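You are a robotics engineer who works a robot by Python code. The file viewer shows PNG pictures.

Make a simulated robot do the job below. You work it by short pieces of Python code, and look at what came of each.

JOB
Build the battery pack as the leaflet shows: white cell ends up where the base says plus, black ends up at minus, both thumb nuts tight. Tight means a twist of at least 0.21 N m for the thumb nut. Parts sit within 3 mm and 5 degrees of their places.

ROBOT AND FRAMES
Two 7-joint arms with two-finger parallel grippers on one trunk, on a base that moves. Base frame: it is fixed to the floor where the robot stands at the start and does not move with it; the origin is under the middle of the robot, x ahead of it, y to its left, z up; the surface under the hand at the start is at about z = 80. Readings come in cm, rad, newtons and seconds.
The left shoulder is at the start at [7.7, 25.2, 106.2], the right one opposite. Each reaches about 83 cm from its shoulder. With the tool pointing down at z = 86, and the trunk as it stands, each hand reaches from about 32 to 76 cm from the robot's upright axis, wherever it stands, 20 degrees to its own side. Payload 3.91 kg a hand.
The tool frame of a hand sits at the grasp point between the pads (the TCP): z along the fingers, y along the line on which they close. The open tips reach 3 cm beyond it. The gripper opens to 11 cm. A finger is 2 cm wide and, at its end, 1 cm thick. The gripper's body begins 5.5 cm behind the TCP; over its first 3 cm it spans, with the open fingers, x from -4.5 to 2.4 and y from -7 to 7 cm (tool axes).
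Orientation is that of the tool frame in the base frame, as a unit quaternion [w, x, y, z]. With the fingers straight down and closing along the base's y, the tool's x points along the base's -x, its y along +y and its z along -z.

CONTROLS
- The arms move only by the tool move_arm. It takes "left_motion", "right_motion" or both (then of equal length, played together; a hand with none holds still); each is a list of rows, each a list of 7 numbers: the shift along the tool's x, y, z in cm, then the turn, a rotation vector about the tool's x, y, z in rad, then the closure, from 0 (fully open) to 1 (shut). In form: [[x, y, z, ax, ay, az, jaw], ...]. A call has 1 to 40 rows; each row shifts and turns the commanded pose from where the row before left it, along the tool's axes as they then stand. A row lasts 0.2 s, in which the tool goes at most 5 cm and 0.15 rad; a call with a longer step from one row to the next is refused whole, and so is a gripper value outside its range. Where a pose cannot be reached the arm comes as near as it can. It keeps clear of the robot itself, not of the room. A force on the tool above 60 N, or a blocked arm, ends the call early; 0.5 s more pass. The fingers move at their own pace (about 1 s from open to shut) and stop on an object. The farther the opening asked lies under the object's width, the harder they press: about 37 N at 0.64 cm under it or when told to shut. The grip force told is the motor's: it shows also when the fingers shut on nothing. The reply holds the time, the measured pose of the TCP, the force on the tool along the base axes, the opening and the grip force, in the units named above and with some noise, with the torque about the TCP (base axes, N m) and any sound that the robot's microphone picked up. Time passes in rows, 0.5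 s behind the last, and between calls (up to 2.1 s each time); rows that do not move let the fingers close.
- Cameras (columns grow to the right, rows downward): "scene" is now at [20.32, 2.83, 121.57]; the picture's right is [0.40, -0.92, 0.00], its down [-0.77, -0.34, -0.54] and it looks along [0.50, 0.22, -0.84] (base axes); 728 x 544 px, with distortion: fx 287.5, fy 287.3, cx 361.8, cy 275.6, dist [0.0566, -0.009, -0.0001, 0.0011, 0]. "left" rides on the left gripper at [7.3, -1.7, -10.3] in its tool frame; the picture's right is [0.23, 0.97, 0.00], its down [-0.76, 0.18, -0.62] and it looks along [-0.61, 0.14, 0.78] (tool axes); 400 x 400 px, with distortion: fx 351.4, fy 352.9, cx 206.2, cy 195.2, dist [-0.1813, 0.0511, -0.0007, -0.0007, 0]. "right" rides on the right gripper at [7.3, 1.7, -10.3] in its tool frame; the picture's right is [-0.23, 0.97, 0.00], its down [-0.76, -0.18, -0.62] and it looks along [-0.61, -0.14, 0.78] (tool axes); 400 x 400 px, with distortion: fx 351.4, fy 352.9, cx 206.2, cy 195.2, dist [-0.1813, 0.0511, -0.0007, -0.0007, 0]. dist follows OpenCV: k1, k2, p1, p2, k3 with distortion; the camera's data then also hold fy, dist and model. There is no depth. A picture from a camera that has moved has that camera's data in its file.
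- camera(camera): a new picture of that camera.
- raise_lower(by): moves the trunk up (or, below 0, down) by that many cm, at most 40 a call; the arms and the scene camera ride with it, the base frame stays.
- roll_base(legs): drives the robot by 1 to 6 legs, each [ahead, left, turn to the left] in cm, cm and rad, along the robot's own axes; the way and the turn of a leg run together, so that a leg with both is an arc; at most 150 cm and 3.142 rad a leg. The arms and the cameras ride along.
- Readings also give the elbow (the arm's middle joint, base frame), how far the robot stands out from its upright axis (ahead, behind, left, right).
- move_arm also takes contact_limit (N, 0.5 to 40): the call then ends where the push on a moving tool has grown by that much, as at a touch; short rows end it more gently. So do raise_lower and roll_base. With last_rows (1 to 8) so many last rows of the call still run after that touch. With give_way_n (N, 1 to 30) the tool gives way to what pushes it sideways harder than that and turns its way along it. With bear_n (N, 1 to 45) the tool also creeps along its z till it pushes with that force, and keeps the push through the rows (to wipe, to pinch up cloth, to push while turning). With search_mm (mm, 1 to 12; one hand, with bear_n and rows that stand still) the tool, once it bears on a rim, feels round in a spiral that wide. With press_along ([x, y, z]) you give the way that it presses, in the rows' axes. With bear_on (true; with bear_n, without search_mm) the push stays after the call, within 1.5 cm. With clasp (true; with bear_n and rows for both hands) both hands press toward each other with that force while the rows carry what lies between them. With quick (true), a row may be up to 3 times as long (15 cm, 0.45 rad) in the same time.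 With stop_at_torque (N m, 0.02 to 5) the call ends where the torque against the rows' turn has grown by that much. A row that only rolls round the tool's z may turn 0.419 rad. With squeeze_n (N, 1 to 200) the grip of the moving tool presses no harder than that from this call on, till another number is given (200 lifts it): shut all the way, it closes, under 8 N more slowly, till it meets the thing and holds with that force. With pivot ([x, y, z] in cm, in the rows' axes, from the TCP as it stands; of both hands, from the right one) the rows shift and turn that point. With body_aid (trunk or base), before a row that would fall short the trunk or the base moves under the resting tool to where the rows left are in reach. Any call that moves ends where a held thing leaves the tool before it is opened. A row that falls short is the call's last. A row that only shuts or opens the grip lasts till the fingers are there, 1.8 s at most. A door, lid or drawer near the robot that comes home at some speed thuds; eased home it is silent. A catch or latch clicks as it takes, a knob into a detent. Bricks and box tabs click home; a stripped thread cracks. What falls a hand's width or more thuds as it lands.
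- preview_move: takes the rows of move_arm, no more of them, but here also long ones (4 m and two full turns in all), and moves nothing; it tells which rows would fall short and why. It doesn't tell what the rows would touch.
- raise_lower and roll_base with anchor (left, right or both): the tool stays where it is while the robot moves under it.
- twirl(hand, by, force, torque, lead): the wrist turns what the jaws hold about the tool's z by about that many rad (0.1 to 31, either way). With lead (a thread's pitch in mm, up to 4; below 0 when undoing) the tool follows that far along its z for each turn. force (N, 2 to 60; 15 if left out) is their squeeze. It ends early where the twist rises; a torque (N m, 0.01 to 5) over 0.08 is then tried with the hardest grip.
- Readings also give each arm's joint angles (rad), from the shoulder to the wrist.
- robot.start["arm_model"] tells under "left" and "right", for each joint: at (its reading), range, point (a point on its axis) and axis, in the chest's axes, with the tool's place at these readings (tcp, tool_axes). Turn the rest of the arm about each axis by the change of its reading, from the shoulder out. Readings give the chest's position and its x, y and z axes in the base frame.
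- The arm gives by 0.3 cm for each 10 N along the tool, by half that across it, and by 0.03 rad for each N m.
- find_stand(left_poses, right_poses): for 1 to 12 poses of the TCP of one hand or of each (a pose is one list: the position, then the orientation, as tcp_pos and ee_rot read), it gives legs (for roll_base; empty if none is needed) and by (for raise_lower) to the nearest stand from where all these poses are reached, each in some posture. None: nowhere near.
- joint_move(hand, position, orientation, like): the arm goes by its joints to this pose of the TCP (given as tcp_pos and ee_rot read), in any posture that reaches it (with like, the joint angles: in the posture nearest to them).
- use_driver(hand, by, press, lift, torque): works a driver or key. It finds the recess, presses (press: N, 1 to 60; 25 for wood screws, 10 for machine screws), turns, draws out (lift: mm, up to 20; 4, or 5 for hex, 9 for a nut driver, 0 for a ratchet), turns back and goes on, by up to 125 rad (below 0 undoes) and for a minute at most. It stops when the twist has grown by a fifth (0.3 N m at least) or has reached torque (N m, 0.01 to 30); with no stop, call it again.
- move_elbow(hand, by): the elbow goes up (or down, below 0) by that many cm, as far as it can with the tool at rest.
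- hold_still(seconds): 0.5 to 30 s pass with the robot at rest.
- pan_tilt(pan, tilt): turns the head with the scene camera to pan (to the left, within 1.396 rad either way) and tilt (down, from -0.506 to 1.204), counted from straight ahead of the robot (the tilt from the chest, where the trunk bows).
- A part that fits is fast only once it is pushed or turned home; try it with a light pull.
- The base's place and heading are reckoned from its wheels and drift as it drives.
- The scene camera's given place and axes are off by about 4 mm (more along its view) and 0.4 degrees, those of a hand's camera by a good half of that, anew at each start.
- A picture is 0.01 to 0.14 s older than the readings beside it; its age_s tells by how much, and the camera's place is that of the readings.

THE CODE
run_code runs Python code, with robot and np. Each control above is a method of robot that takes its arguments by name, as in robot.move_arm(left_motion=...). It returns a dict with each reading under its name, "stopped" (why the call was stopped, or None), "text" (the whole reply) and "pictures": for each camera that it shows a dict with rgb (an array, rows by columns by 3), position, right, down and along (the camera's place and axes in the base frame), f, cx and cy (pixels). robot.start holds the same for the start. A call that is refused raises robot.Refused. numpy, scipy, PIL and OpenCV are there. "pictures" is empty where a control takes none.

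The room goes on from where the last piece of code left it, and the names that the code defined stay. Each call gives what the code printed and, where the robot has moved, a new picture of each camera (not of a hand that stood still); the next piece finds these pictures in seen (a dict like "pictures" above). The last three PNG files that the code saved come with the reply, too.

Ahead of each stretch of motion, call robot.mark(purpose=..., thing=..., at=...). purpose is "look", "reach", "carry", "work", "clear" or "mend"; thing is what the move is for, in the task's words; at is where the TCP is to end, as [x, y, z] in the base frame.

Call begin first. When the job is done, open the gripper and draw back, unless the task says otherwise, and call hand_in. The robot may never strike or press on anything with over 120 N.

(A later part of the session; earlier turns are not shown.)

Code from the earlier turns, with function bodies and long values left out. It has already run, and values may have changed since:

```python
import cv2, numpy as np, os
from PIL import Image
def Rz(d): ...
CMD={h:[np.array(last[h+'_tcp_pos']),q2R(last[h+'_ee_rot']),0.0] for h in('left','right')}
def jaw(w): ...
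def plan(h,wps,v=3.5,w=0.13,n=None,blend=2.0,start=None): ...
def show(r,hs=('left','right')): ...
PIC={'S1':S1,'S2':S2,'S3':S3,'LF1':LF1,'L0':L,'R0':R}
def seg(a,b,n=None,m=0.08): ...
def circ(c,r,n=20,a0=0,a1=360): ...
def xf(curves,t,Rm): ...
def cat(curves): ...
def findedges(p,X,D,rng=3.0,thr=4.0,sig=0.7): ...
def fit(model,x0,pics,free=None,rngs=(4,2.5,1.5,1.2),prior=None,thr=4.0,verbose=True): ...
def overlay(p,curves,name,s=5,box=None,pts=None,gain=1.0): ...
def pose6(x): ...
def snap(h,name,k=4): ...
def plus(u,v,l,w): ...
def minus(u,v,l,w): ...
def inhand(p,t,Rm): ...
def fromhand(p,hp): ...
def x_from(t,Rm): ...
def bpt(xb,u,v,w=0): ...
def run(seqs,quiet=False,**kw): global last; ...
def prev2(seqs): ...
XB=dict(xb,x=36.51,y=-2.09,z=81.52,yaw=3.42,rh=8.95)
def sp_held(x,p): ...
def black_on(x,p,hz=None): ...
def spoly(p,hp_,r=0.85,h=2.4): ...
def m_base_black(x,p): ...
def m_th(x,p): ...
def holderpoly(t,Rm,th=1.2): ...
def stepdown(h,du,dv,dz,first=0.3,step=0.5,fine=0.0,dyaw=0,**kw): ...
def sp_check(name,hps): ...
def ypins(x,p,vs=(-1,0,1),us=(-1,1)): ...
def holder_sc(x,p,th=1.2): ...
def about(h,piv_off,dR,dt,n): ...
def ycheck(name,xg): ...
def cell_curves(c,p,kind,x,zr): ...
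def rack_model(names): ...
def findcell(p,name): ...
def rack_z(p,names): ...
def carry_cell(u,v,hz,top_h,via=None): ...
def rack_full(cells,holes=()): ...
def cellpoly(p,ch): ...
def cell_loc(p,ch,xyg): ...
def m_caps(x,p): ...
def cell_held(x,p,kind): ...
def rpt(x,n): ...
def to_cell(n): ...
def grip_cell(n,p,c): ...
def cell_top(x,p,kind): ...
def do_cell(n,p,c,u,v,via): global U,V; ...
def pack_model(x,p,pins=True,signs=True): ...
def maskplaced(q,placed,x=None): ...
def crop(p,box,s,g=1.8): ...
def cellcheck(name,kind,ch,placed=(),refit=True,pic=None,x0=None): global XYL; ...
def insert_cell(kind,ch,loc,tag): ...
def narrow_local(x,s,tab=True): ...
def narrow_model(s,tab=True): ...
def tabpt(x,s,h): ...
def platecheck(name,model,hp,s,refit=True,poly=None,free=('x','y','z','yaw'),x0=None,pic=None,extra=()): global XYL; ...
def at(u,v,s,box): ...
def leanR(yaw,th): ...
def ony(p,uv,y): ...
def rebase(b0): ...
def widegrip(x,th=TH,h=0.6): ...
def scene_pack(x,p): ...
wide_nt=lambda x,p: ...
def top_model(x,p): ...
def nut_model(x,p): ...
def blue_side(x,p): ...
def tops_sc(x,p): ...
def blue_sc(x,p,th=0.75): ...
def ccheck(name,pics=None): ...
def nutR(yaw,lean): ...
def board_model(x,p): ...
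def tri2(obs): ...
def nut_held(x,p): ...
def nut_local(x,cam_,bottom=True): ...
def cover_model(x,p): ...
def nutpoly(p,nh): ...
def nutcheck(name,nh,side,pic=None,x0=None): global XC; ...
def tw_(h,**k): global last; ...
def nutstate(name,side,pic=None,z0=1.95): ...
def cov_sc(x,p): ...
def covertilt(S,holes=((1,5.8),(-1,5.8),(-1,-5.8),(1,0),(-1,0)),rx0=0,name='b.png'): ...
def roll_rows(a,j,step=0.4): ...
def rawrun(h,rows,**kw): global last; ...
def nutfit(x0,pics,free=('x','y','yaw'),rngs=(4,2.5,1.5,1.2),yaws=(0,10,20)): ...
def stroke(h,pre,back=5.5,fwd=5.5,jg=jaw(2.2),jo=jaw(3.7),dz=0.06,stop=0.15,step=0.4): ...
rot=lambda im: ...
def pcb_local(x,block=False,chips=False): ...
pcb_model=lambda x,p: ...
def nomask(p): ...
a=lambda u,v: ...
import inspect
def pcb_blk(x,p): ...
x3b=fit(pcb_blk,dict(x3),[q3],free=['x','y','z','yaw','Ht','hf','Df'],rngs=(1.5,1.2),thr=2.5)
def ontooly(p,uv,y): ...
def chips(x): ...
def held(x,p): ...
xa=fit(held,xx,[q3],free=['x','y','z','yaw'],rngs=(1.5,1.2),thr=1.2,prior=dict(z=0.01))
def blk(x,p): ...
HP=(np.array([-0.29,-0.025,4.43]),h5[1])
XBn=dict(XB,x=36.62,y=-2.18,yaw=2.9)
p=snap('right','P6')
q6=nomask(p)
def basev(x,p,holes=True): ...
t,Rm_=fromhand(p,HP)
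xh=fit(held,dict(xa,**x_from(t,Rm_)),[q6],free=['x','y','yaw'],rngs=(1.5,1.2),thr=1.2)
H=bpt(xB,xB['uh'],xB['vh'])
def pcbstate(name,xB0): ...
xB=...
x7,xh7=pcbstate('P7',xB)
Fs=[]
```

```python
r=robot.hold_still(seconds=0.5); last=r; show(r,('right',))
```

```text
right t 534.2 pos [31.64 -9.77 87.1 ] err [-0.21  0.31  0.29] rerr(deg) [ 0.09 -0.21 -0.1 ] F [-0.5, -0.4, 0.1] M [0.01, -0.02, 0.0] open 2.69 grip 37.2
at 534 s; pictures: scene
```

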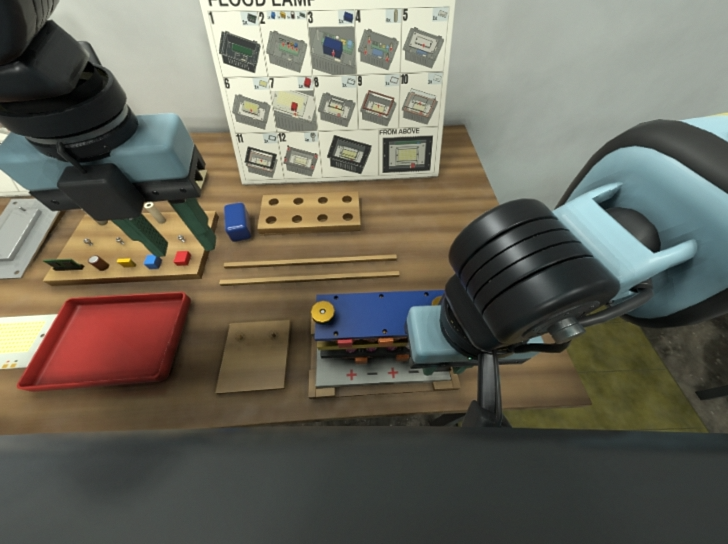

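```python
xB['vs']=8.9
xB=fit(lambda x,p:xf([seg((x['uf']+0.1,-x['vs'],0),(x['uf']+1.6,-x['vs'],0),12)],*pose6(x)),xB,[q6],free=['vs'],rngs=(1.5,1.2))
c0=CMD['right'][0]
robot.mark(purpose='carry',thing='PCB',at=[float(c0[0]+0.07),float(c0[1]+0.04),float(c0[2]-0.95)])
stepdown('right',0.07,0.04,1.1,first=0.1,step=0.2,contact_limit=3)
x8,xh8=pcbstate('P8',dict(x7,vs=xB['vs']))
```

```text
n 10 med|r| 0.11 vs=8.960(0.007)
right t 535.7 pos [31.66 -9.8  86.45] err [-0.26  0.24  0.74] rerr(deg) [ 0.09 -0.21 -0.1 ] F [0.2, -0.4, 0.6] M [-0.01, 0.0, 0.01] open 2.69 grip 36.8
STOPPED: stopped in row 5 (right hand): the force on the tool changed by as much as was asked; the commanded pose now lies on the row's line, as far along as the tool got
  | right joints allow a turn about the tool's z of: [4.189, -1.571] / stopped in row 5 (right hand): the force on the tool changed by as much as was asked; the commanded pose now lies on the row's line, as far along as the tool got
P8 T [31.91 -9.71 86.43] T-cmd [-0.01  0.33  0.23] rot [ 0.06 -0.2  -0.3 ] T-tcp [ 0.25  0.09 -0.02]
n 83 med|r| 0.16 x=32.227(0.003) y=-9.740(0.005) yaw=2.604(0.245)
n 68 med|r| 0.10 x=36.853(0.009) y=-2.237(0.007) z=81.571(0.018) yaw=2.412(0.049)
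inhand [-0.3  -0.06  4.43] holes-pcb (u,v,w) [-0.09  0.01 -0.43] yaws 2.412143574208029 2.6039287433989835
at 536 s; pictures: scene, right, a.png
```

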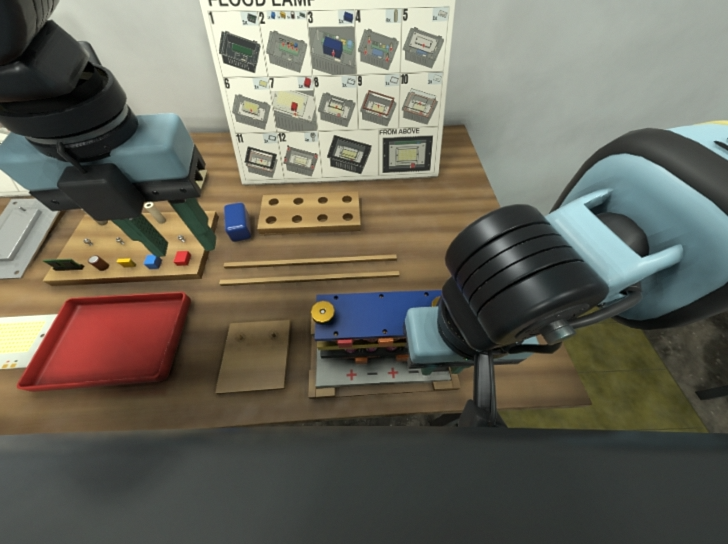

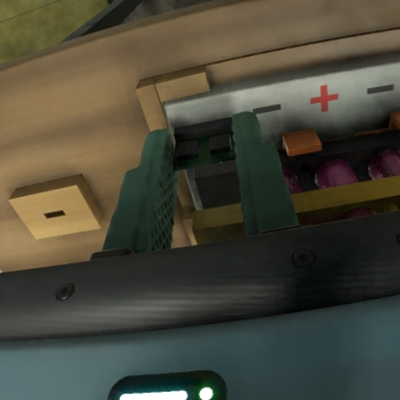

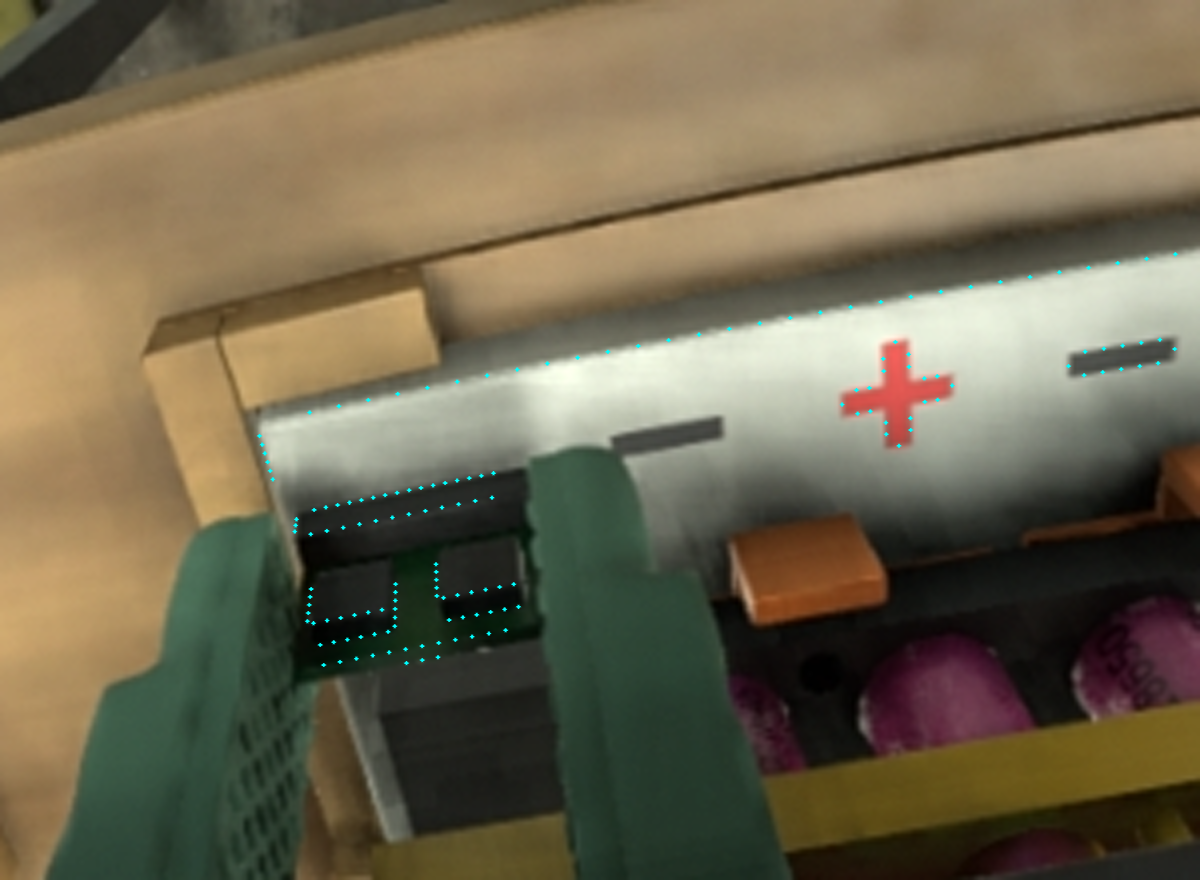

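```python
print(list(PIC.keys())[:30])
import os
print([f for f in os.listdir('.') if f.endswith('.png')])
names=[k for k in list(PIC.keys())[:16]]
ims=[cv2.resize(np.clip(PIC[k]['rgb'],0,255).astype(np.uint8),(300,240)) for k in names]
for k,im in zip(names,ims): cv2.putText(im,k,(5,20),0,0.7,(255,255,0),2)
while len(ims)%4: ims.append(np.zeros_like(ims[0]))
Image.fromarray(np.vstack([np.hstack(ims[i:i+4]) for i in range(0,len(ims),4)])).save('a.png')
```

```text
['S1', 'S2', 'S3', 'LF1', 'L0', 'R0', 'a1', 'a2', 'S4', 'R1', 'a3', 'a4', 'b1', 'b2', 'b3', 'b4', 'c1', 'k1', 'c2', 'c3', 'c4', 'k2', 'd1', 'S5', 'k3', 'k4', 'S6', 'S7', 'k5', 'S8']
['t.png', 'a.png', 'd5.png', 'A3.png', 'c.png', 'd3.png', 'd2.png', 'A4.png', 'left.png', 'b.png', 'right.png']
at 536 s; pictures: a.png
```

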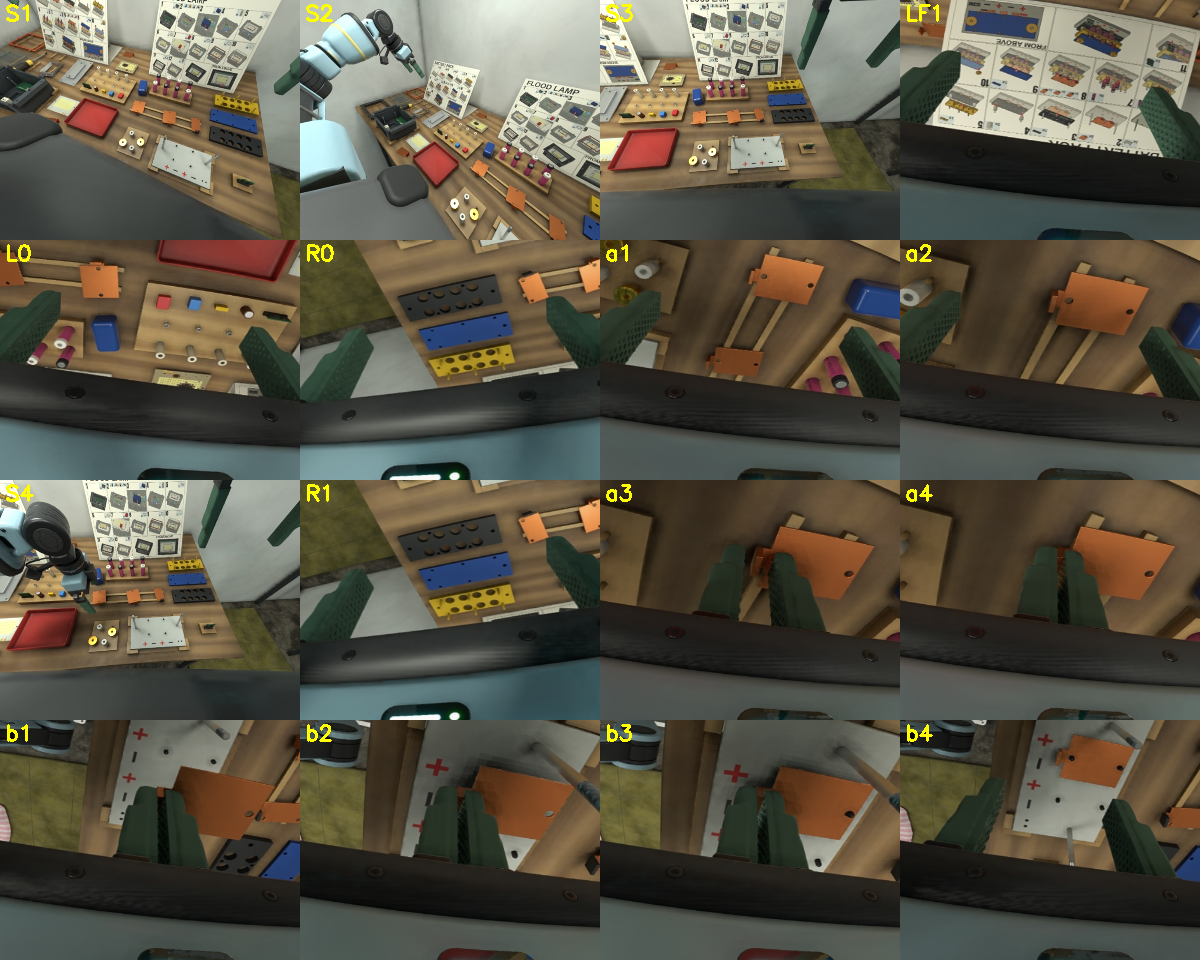

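```python
lf=PIC['LF1']
Image.fromarray(crop(lf,(40,0,400,200),3,1.0)[::-1,::-1].copy()).save('a.png')
Image.fromarray(crop(lf,(320,30,400,130),10,1.0)[::-1,::-1].copy()).save('b.png')
```

```text
at 536 s; pictures: a.png, b.png
```

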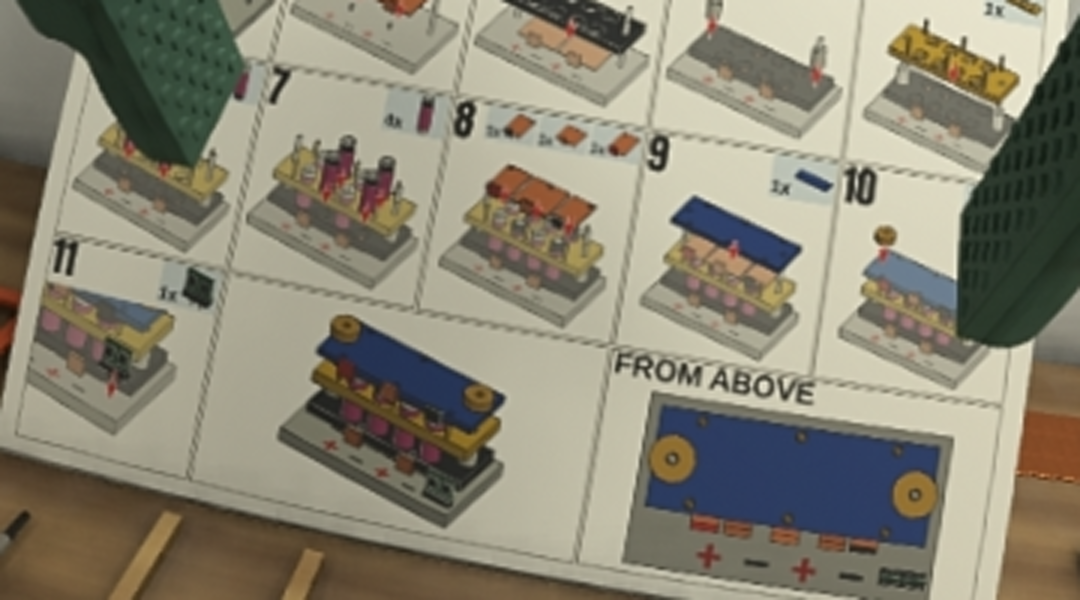

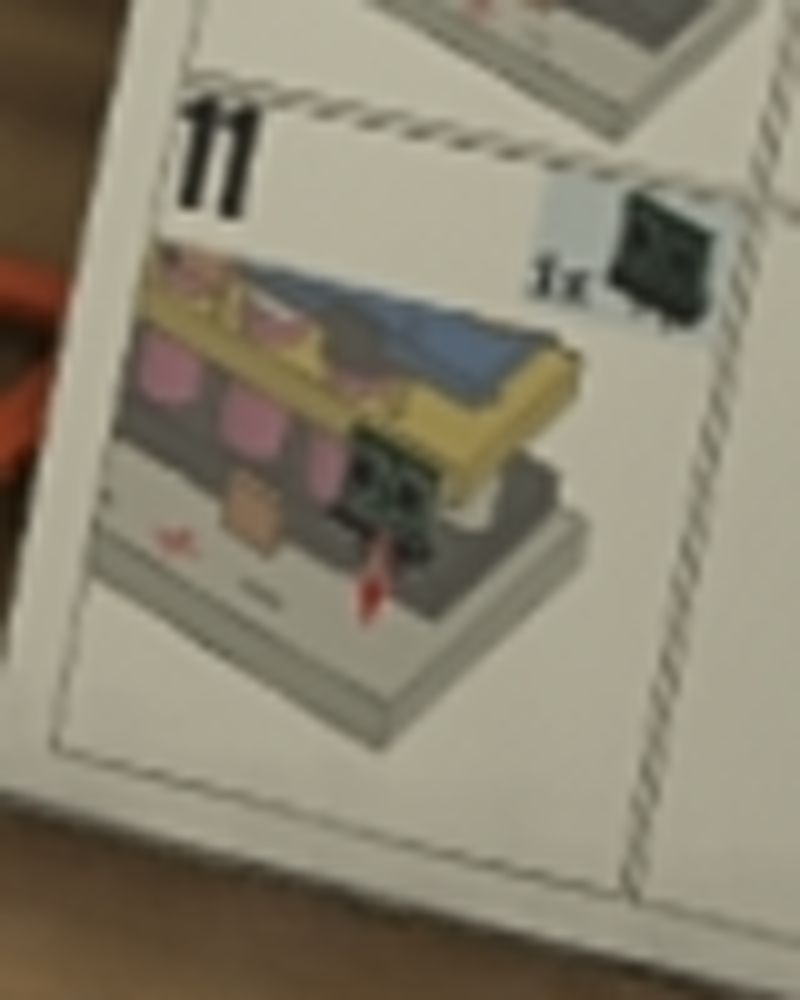

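```python
c0,Rm,j=CMD['right']
robot.mark(purpose='work',thing='PCB',at=[float(c0[0]-0.05),float(c0[1]),float(c0[2]-0.43)])
d=Rz(2.7)@[-0.05,0,0]
seq=[(c0+d-[0,0,z],Rm,j) for z in (0.1,0.3,0.5,0.7,0.85,0.85,0.85)]
run({'right':seq},contact_limit=20)
print(last['text'][-400:])
x9,xh9=pcbstate('P9',x8)
```

```text
right t 537.3 pos [31.55 -9.7  85.88] err [-0.32  0.34  0.53] rerr(deg) [-0.13 -0.33 -0.1 ] F [0.1, -2.8, 6.9] M [-0.13, 0.02, 0.0] open 2.69 grip 36.7
  | right joints allow a turn about the tool's z of: [4.189, -1.571] / heard: snap
 -1.309]
right_elbow: [38.46, -39.48, 107.45]
right joints allow a turn about the tool's z of: [4.189, -1.571]
trunk travel left (down, up): [-32.7, 18.8]
robot x, y, heading: [0.32, -0.27, -0.001]
stands out: [50.9, 31.1, 55.4, 46.0]
chest position: [6.43, -0.2, 107.46]
chest axes: [[0.8467, 0.0, -0.532], [0.0001, 1.0, 0.0002], [0.532, -0.0002, 0.8467]]
head pan, tilt: [-0.002, 0.998]
heard: snap
P9 T [31.82 -9.59 85.96] T-cmd [-0.05  0.45  0.61] rot [-0.19 -0.24 -0.09] T-tcp [0.27 0.11 0.08]
n 84 med|r| 0.17 x=32.141(0.003) y=-9.631(0.006) yaw=2.699(0.232)
n 65 med|r| 0.11 x=36.731(0.010) y=-2.140(0.008) z=81.669(0.021) yaw=2.571(0.051)
inhand [-0.3  -0.05  4.43] holes-pcb (u,v,w) [-0.1  -0.01  0.14] yaws 2.570503689345886 2.6986686043326906
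at 537 s; pictures: scene, right, a.png
```

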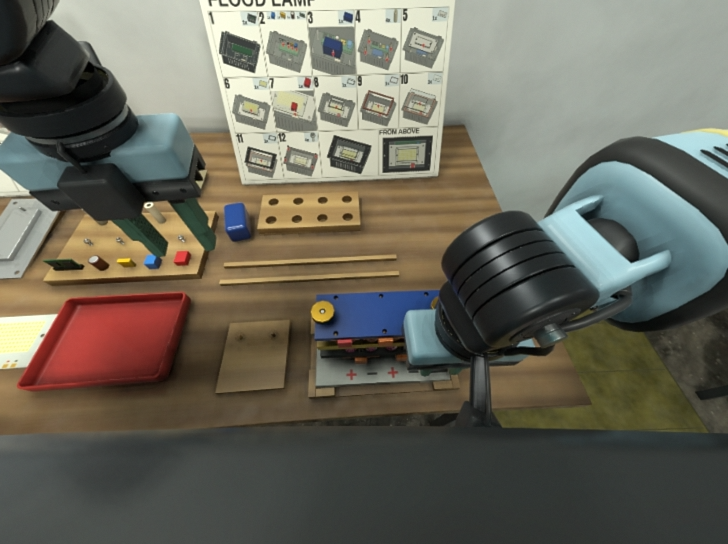

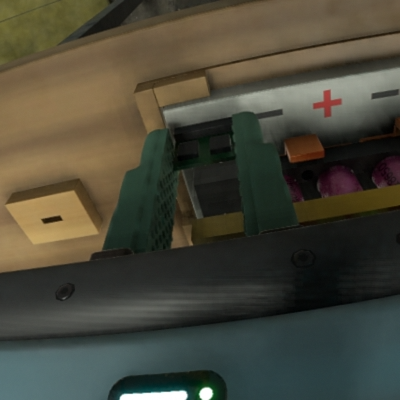

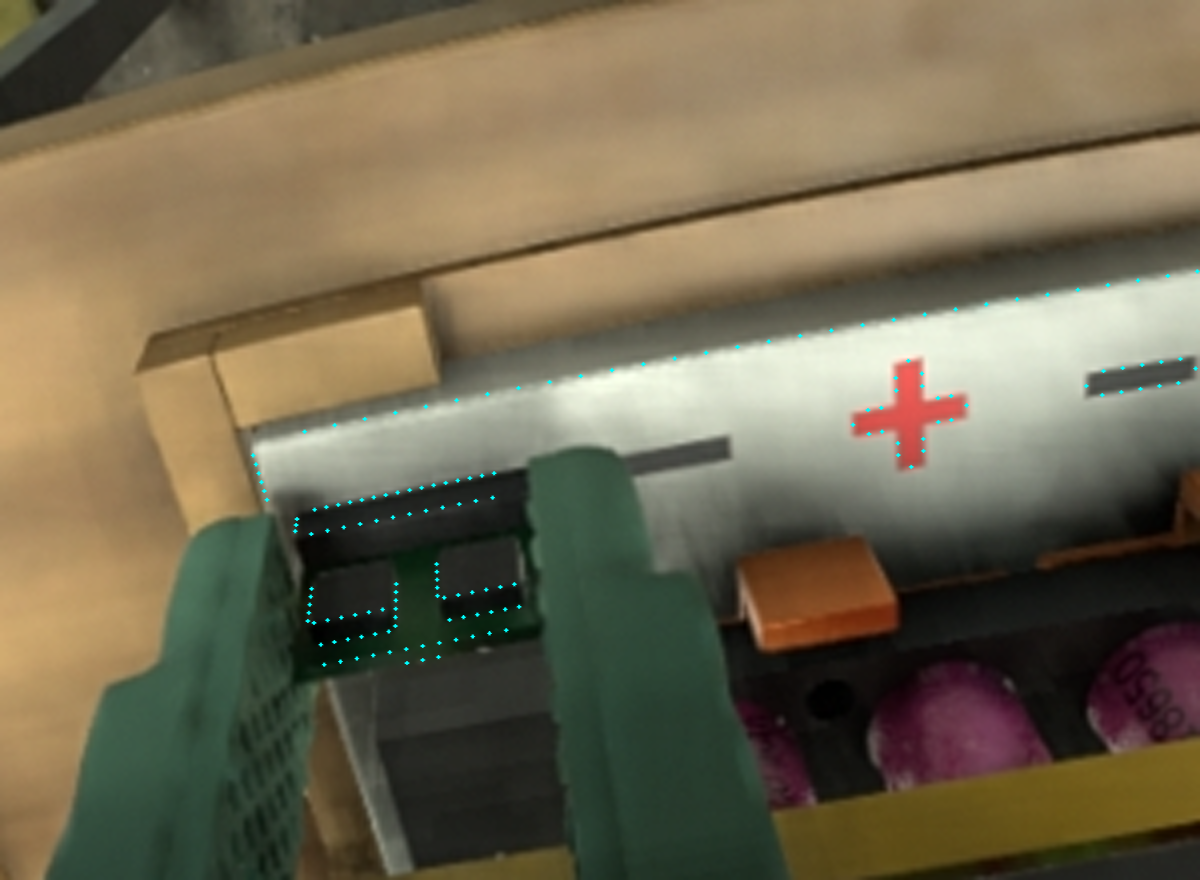

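```python
c0,Rm,j=CMD['right']
robot.mark(purpose='work',thing='PCB',at=[float(c0[0]),float(c0[1]),float(c0[2]+0.42)])
run({'right':[(c0+[0,0,z],Rm,j) for z in (0.2,0.35,0.42,0.42,0.42,0.42)]})
x10,xh10=pcbstate('P10',x9)
```

```text
right t 538.6 pos [31.54 -9.73 85.87] err [-0.33  0.31  0.1 ] rerr(deg) [ 0.1  -0.44 -0.1 ] F [2.7, 0.2, -3.1] M [0.01, -0.09, 0.03] open 2.69 grip 37.0
  | right joints allow a turn about the tool's z of: [4.189, -1.571]
P10 T [31.96 -9.65 85.94] T-cmd [0.09 0.39 0.17] rot [ 0.03 -0.44 -0.1 ] T-tcp [0.42 0.08 0.07]
n 84 med|r| 0.15 x=32.294(0.003) y=-9.678(0.005) yaw=2.643(0.236)
n 65 med|r| 0.11 x=36.883(0.010) y=-2.181(0.008) z=81.656(0.020) yaw=2.591(0.052)
inhand [-0.3  -0.06  4.43] holes-pcb (u,v,w) [-0.1  -0.01  0.14] yaws 2.5906874414957457 2.6425584183602893
at 539 s; pictures: scene, a.png
```

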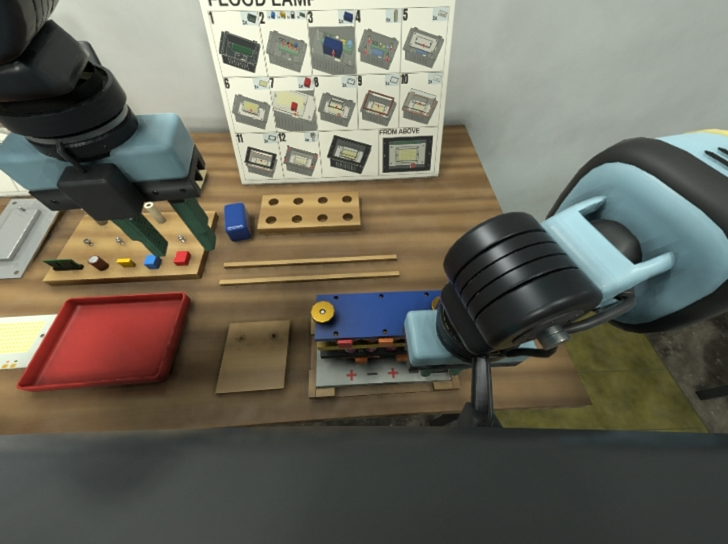

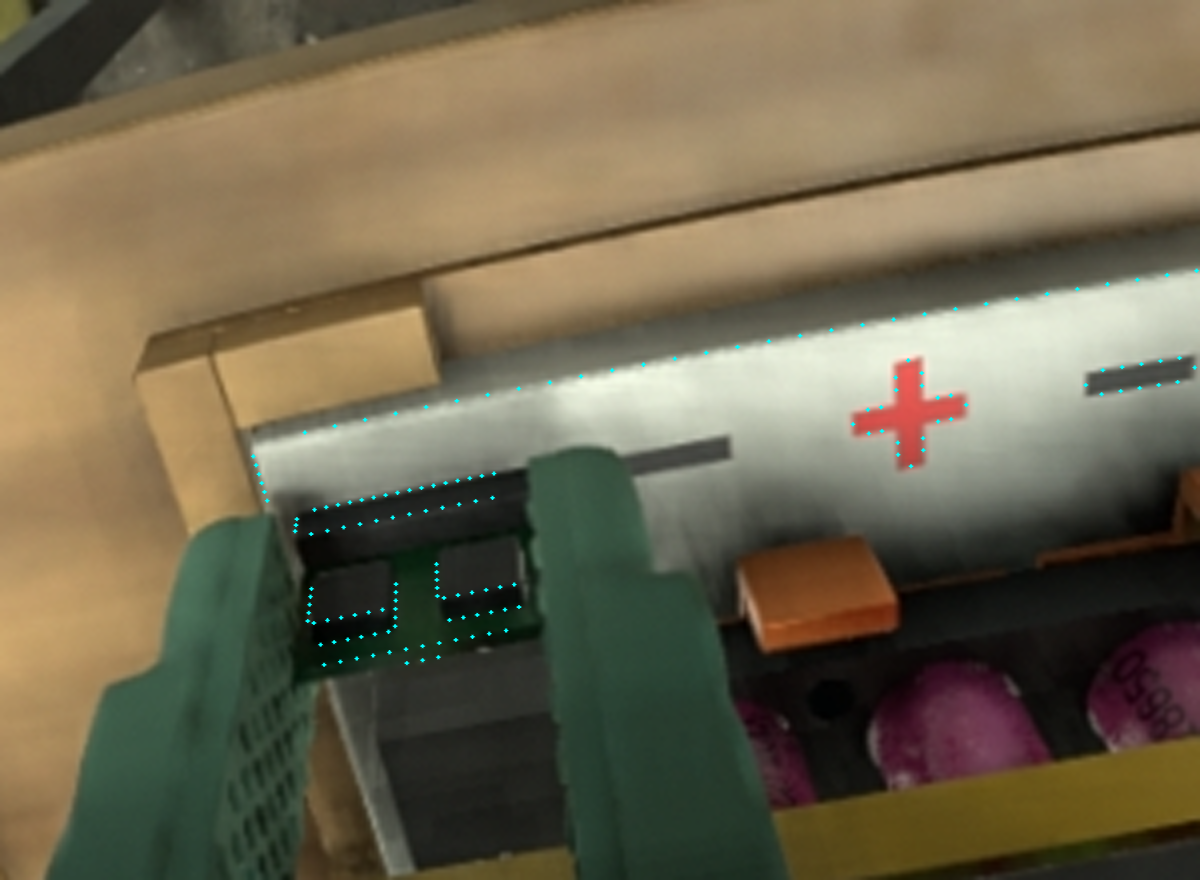

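```python
c0,Rm,j=CMD['right']
end=np.array([35,-25,98.0])
jo=jaw(4.0)
rel_=[(c0-[0,0,0.1],Rm,jo)]
sR=plan('right',[(c0+[-0.25,0,3.6],None,jo),([31.8,-16.5,94.0],None,jo),(end,None,jo)],v=3.2,blend=1.3,start=rel_[-1])
print(np.array([s[0] for s in sR]))
prev2({'right':rel_+sR})
robot.mark(purpose='clear',thing='PCB',at=[float(a) for a in end])
run({'right':[(c0-[0,0,0.1],Rm,jo)]*3})
if last['right_opening']>3.6:
    snap('right','P11')
    run({'right':sR})
ps=snap('scene','Sfin'); pr_=snap('right','Rfin'); pl_=snap('left','Lfin')
Image.fromarray(crop(ps,(295,275,475,410),6,1.5)).save('a.png')
Image.fromarray(crop(PIC['P11'],(100,0,400,220),4,2.0)).save('b.png')
```

```text
[[ 31.78 -10.04  86.97]
 [ 31.64 -10.54  89.6 ]
 [ 31.7  -12.79  91.34]
 [ 31.76 -15.15  93.03]
 [ 32.2  -17.56  94.5 ]
 [ 33.13 -20.04  95.66]
 [ 34.07 -22.52  96.83]
 [ 34.72 -24.26  97.65]
 [ 35.   -25.    98.  ]]
10 every row is in reach
right t 539.3 pos [31.61 -9.71 86.04] err [-0.26  0.33  0.37] rerr(deg) [ 0.1  -0.44 -0.1 ] F [1.2, 0.4, -1.2] M [-0.01, 0.01, -0.01] open 3.97 grip 0.0
  | right joints allow a turn about the tool's z of: [4.189, -1.571]
P11 T [31.81 -9.64 86.12] T-cmd [-0.06  0.39  0.45] rot [ 0.09 -0.5  -0.15] T-tcp [0.2  0.07 0.08]
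right t 541.5 pos [ 34.67 -24.75  98.45] err [-0.33  0.25  0.45] rerr(deg) [ 0.21 -0.44 -0.1 ] F [-0.1, 0.9, 0.1] M [0.02, 0.02, -0.01] open 3.97 grip 0.1
  | right joints allow a turn about the tool's z of: [4.887, -1.222]
Rfin T [ 34.7  -24.7   98.39] T-cmd [-0.3   0.3   0.39] rot [ 0.18 -0.32 -0.22] T-tcp [ 0.03  0.05 -0.06]
Lfin T [41.8  20.09 98.84] T-cmd [-0.2   0.09  0.34] rot [-0.21 -0.15 -0.07] T-tcp [-0.07  0.06  0.08]
at 541 s; pictures: scene, right, a.png, b.png
```

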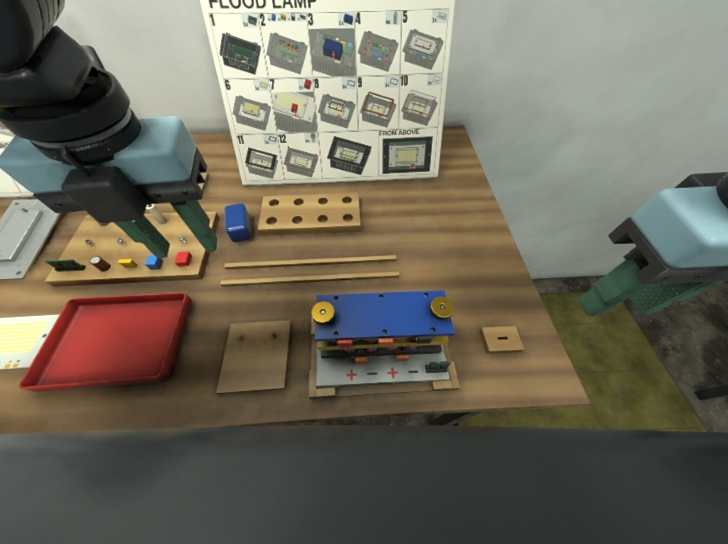

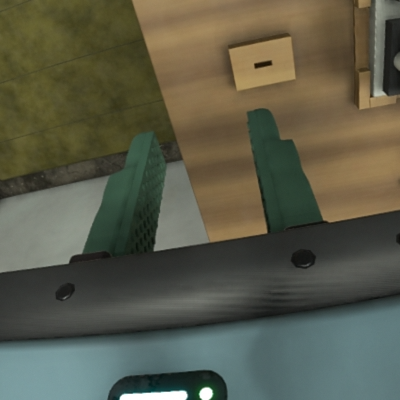

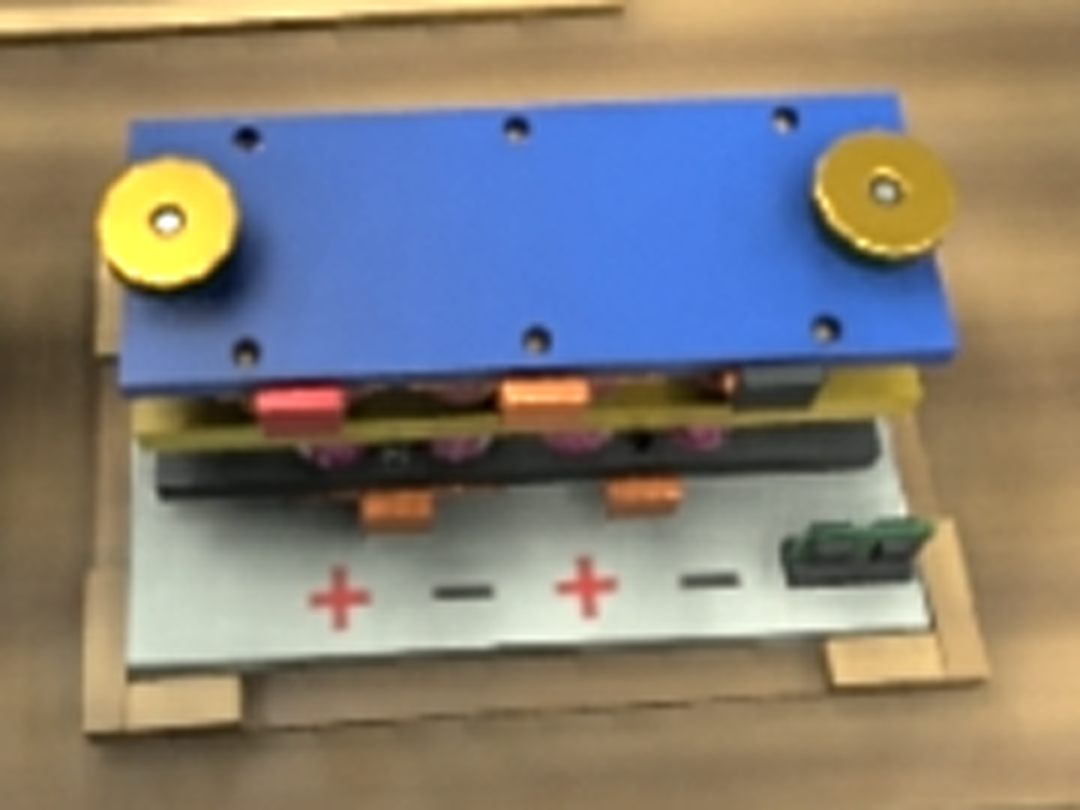

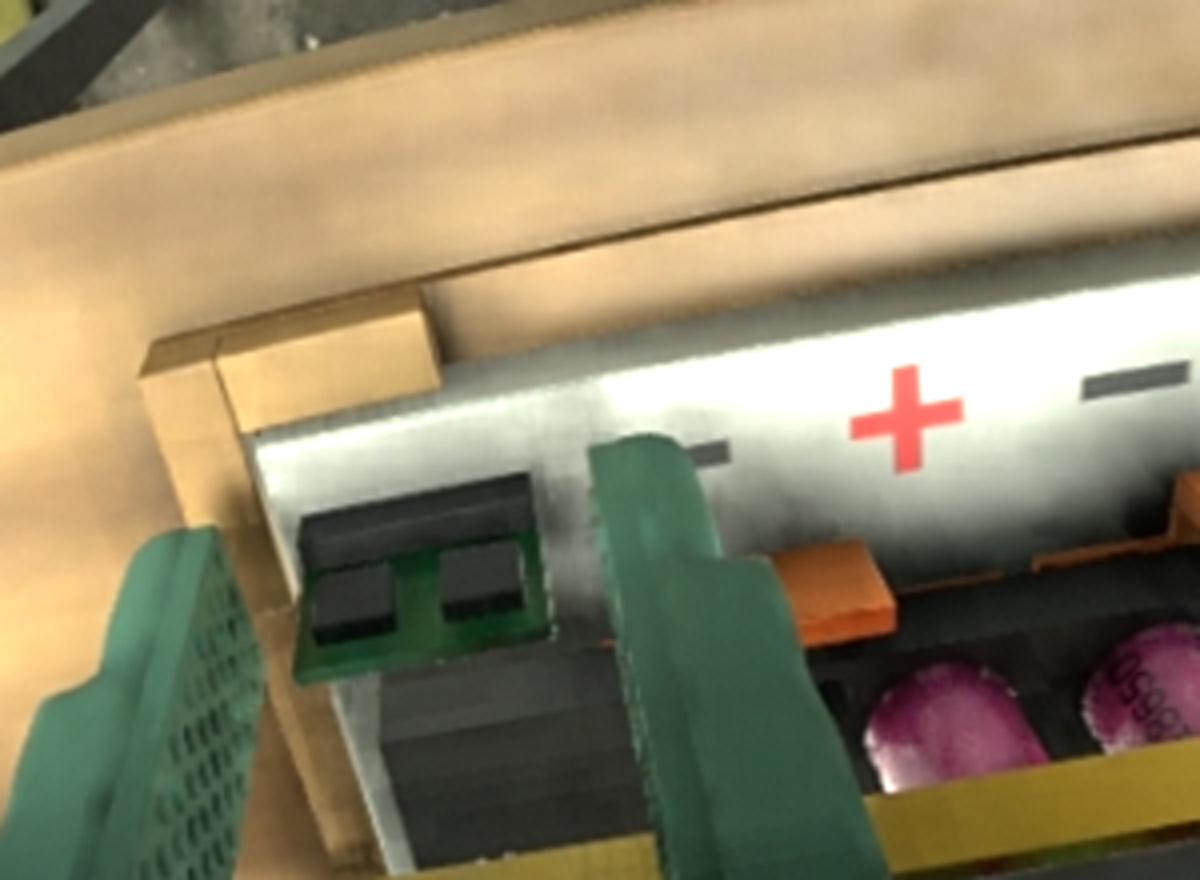

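```python
p=PIC['P11']; qq=nomask(p)
def mdl(x,p):
    o=plus(x['us'],-0.5*x['pit'],x['sl'],x['sw'])+minus(x['us'],0.5*x['pit'],x['sl'],x['sw'])+[seg((x['uf'],-8.3,0),(x['uf'],2,0),30,0),seg((x['uf']+0.1,-x['vs'],0),(x['uf']+0.8,-x['vs'],0),6)]
    return xf(o,*pose6(x))
xb_=fit(mdl,dict(x10,x=x10['x']-0.1),[qq],free=['x','y','z','yaw'],rngs=(3,1.5,1.2))
H=bpt(xb_,xb_['uh'],xb_['vh'])
xq=fit(pcb_model,dict(x3b,block=False,x=H[0]+0.05,y=H[1],z=H[2],yaw=xb_['yaw'],tb=0.17),[qq],free=['x','y','z','yaw','ry','rx'],rngs=(2.5,1.5,1.2),thr=2)
print('pcb-holes',Rz(-xb_['yaw'])@(pose6(xq)[0]-H),'dyaw',xq['yaw']-xb_['yaw'])
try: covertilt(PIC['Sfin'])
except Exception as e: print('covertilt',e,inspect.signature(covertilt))
Image.fromarray(np.vstack([crop(PIC['S3'],(0,100,600,430),2,1.2),crop(PIC['Sfin'],(0,100,600,430),2,1.2)])).save('a.png')
```

```text
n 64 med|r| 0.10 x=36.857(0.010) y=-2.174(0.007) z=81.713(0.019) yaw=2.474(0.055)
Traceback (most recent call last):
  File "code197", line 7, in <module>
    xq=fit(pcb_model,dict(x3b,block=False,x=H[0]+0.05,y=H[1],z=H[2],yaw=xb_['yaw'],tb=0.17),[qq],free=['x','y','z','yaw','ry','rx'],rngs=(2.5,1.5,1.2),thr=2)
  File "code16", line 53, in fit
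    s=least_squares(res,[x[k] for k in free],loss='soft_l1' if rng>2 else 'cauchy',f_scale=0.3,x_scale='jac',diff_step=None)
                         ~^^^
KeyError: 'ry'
at 541 s; pictures: none, as the robot has not moved
```

```python
xq=fit(pcb_model,dict(x3b,block=False,x=H[0]+0.05,y=H[1],z=H[2],yaw=xb_['yaw'],tb=0.17,ry=0.,rx=0.),[qq],free=['x','y','z','yaw','ry','rx'],rngs=(2.5,1.5,1.2),thr=2)
print('pcb-holes',Rz(-xb_['yaw'])@(pose6(xq)[0]-H),'dyaw',xq['yaw']-xb_['yaw'])
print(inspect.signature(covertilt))
Image.fromarray(np.vstack([crop(PIC['S3'],(0,100,600,430),2,1.2),crop(PIC['Sfin'],(0,100,600,430),2,1.2)])).save('a.png')
```

```text
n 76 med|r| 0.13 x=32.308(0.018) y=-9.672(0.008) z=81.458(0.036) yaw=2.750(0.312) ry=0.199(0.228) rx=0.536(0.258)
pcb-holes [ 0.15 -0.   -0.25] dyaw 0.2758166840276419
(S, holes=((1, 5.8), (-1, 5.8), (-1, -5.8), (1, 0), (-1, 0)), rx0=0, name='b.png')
at 541 s; pictures: a.png
```

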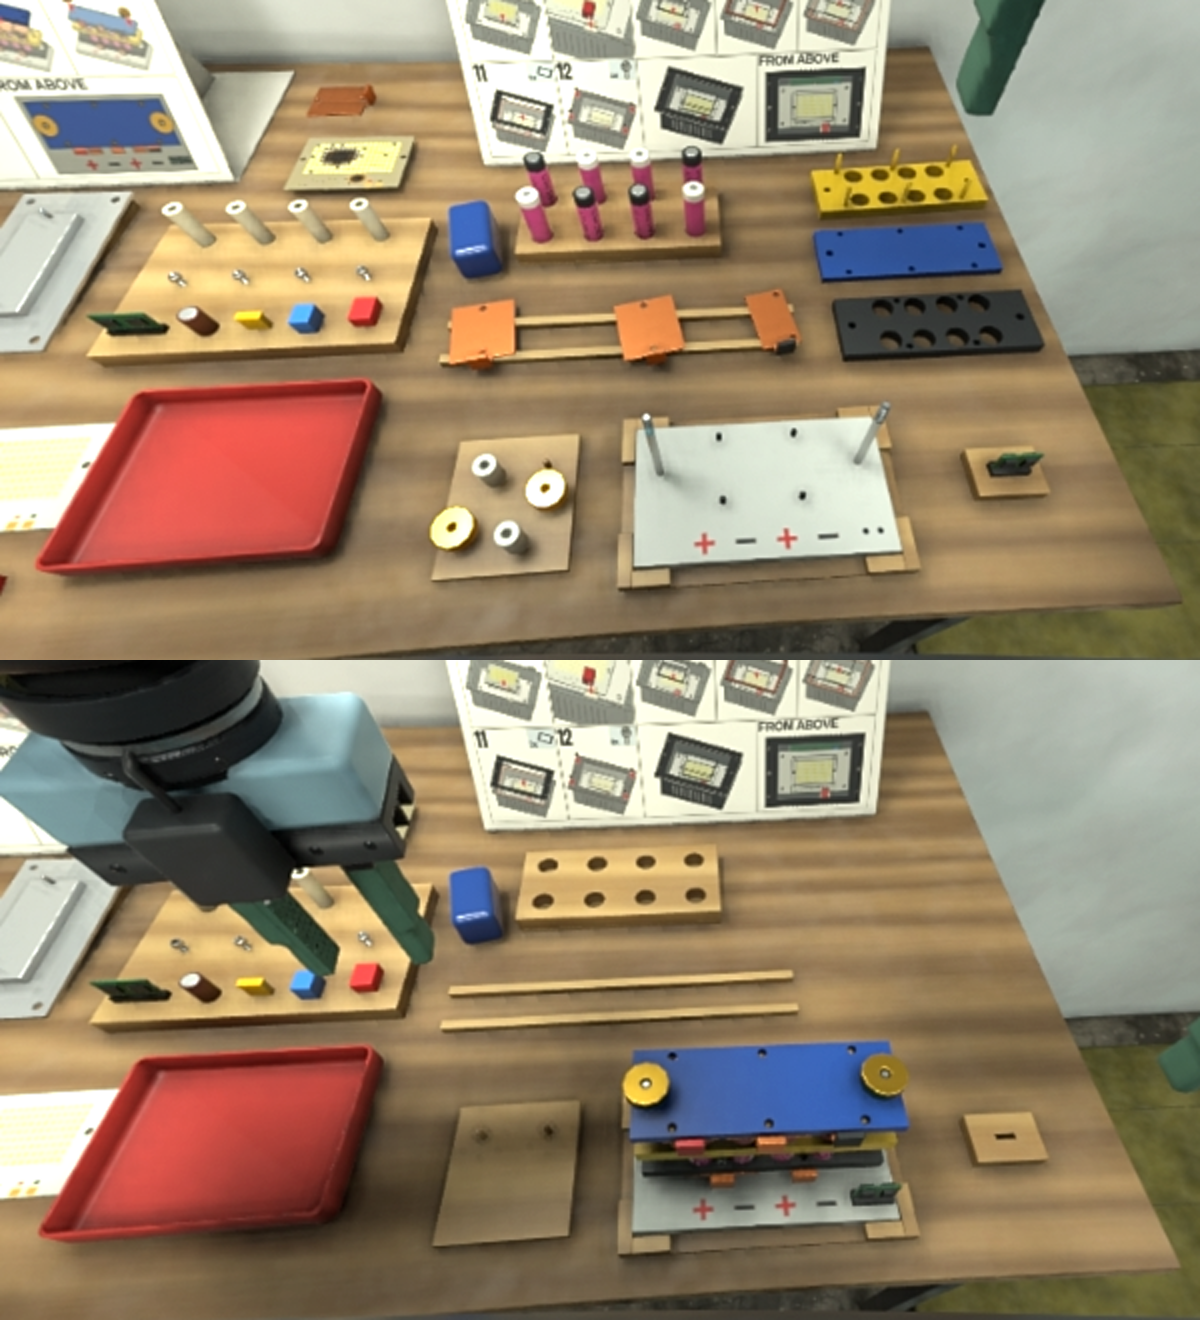

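Request:
hand_in()

```text
Handed in.
```

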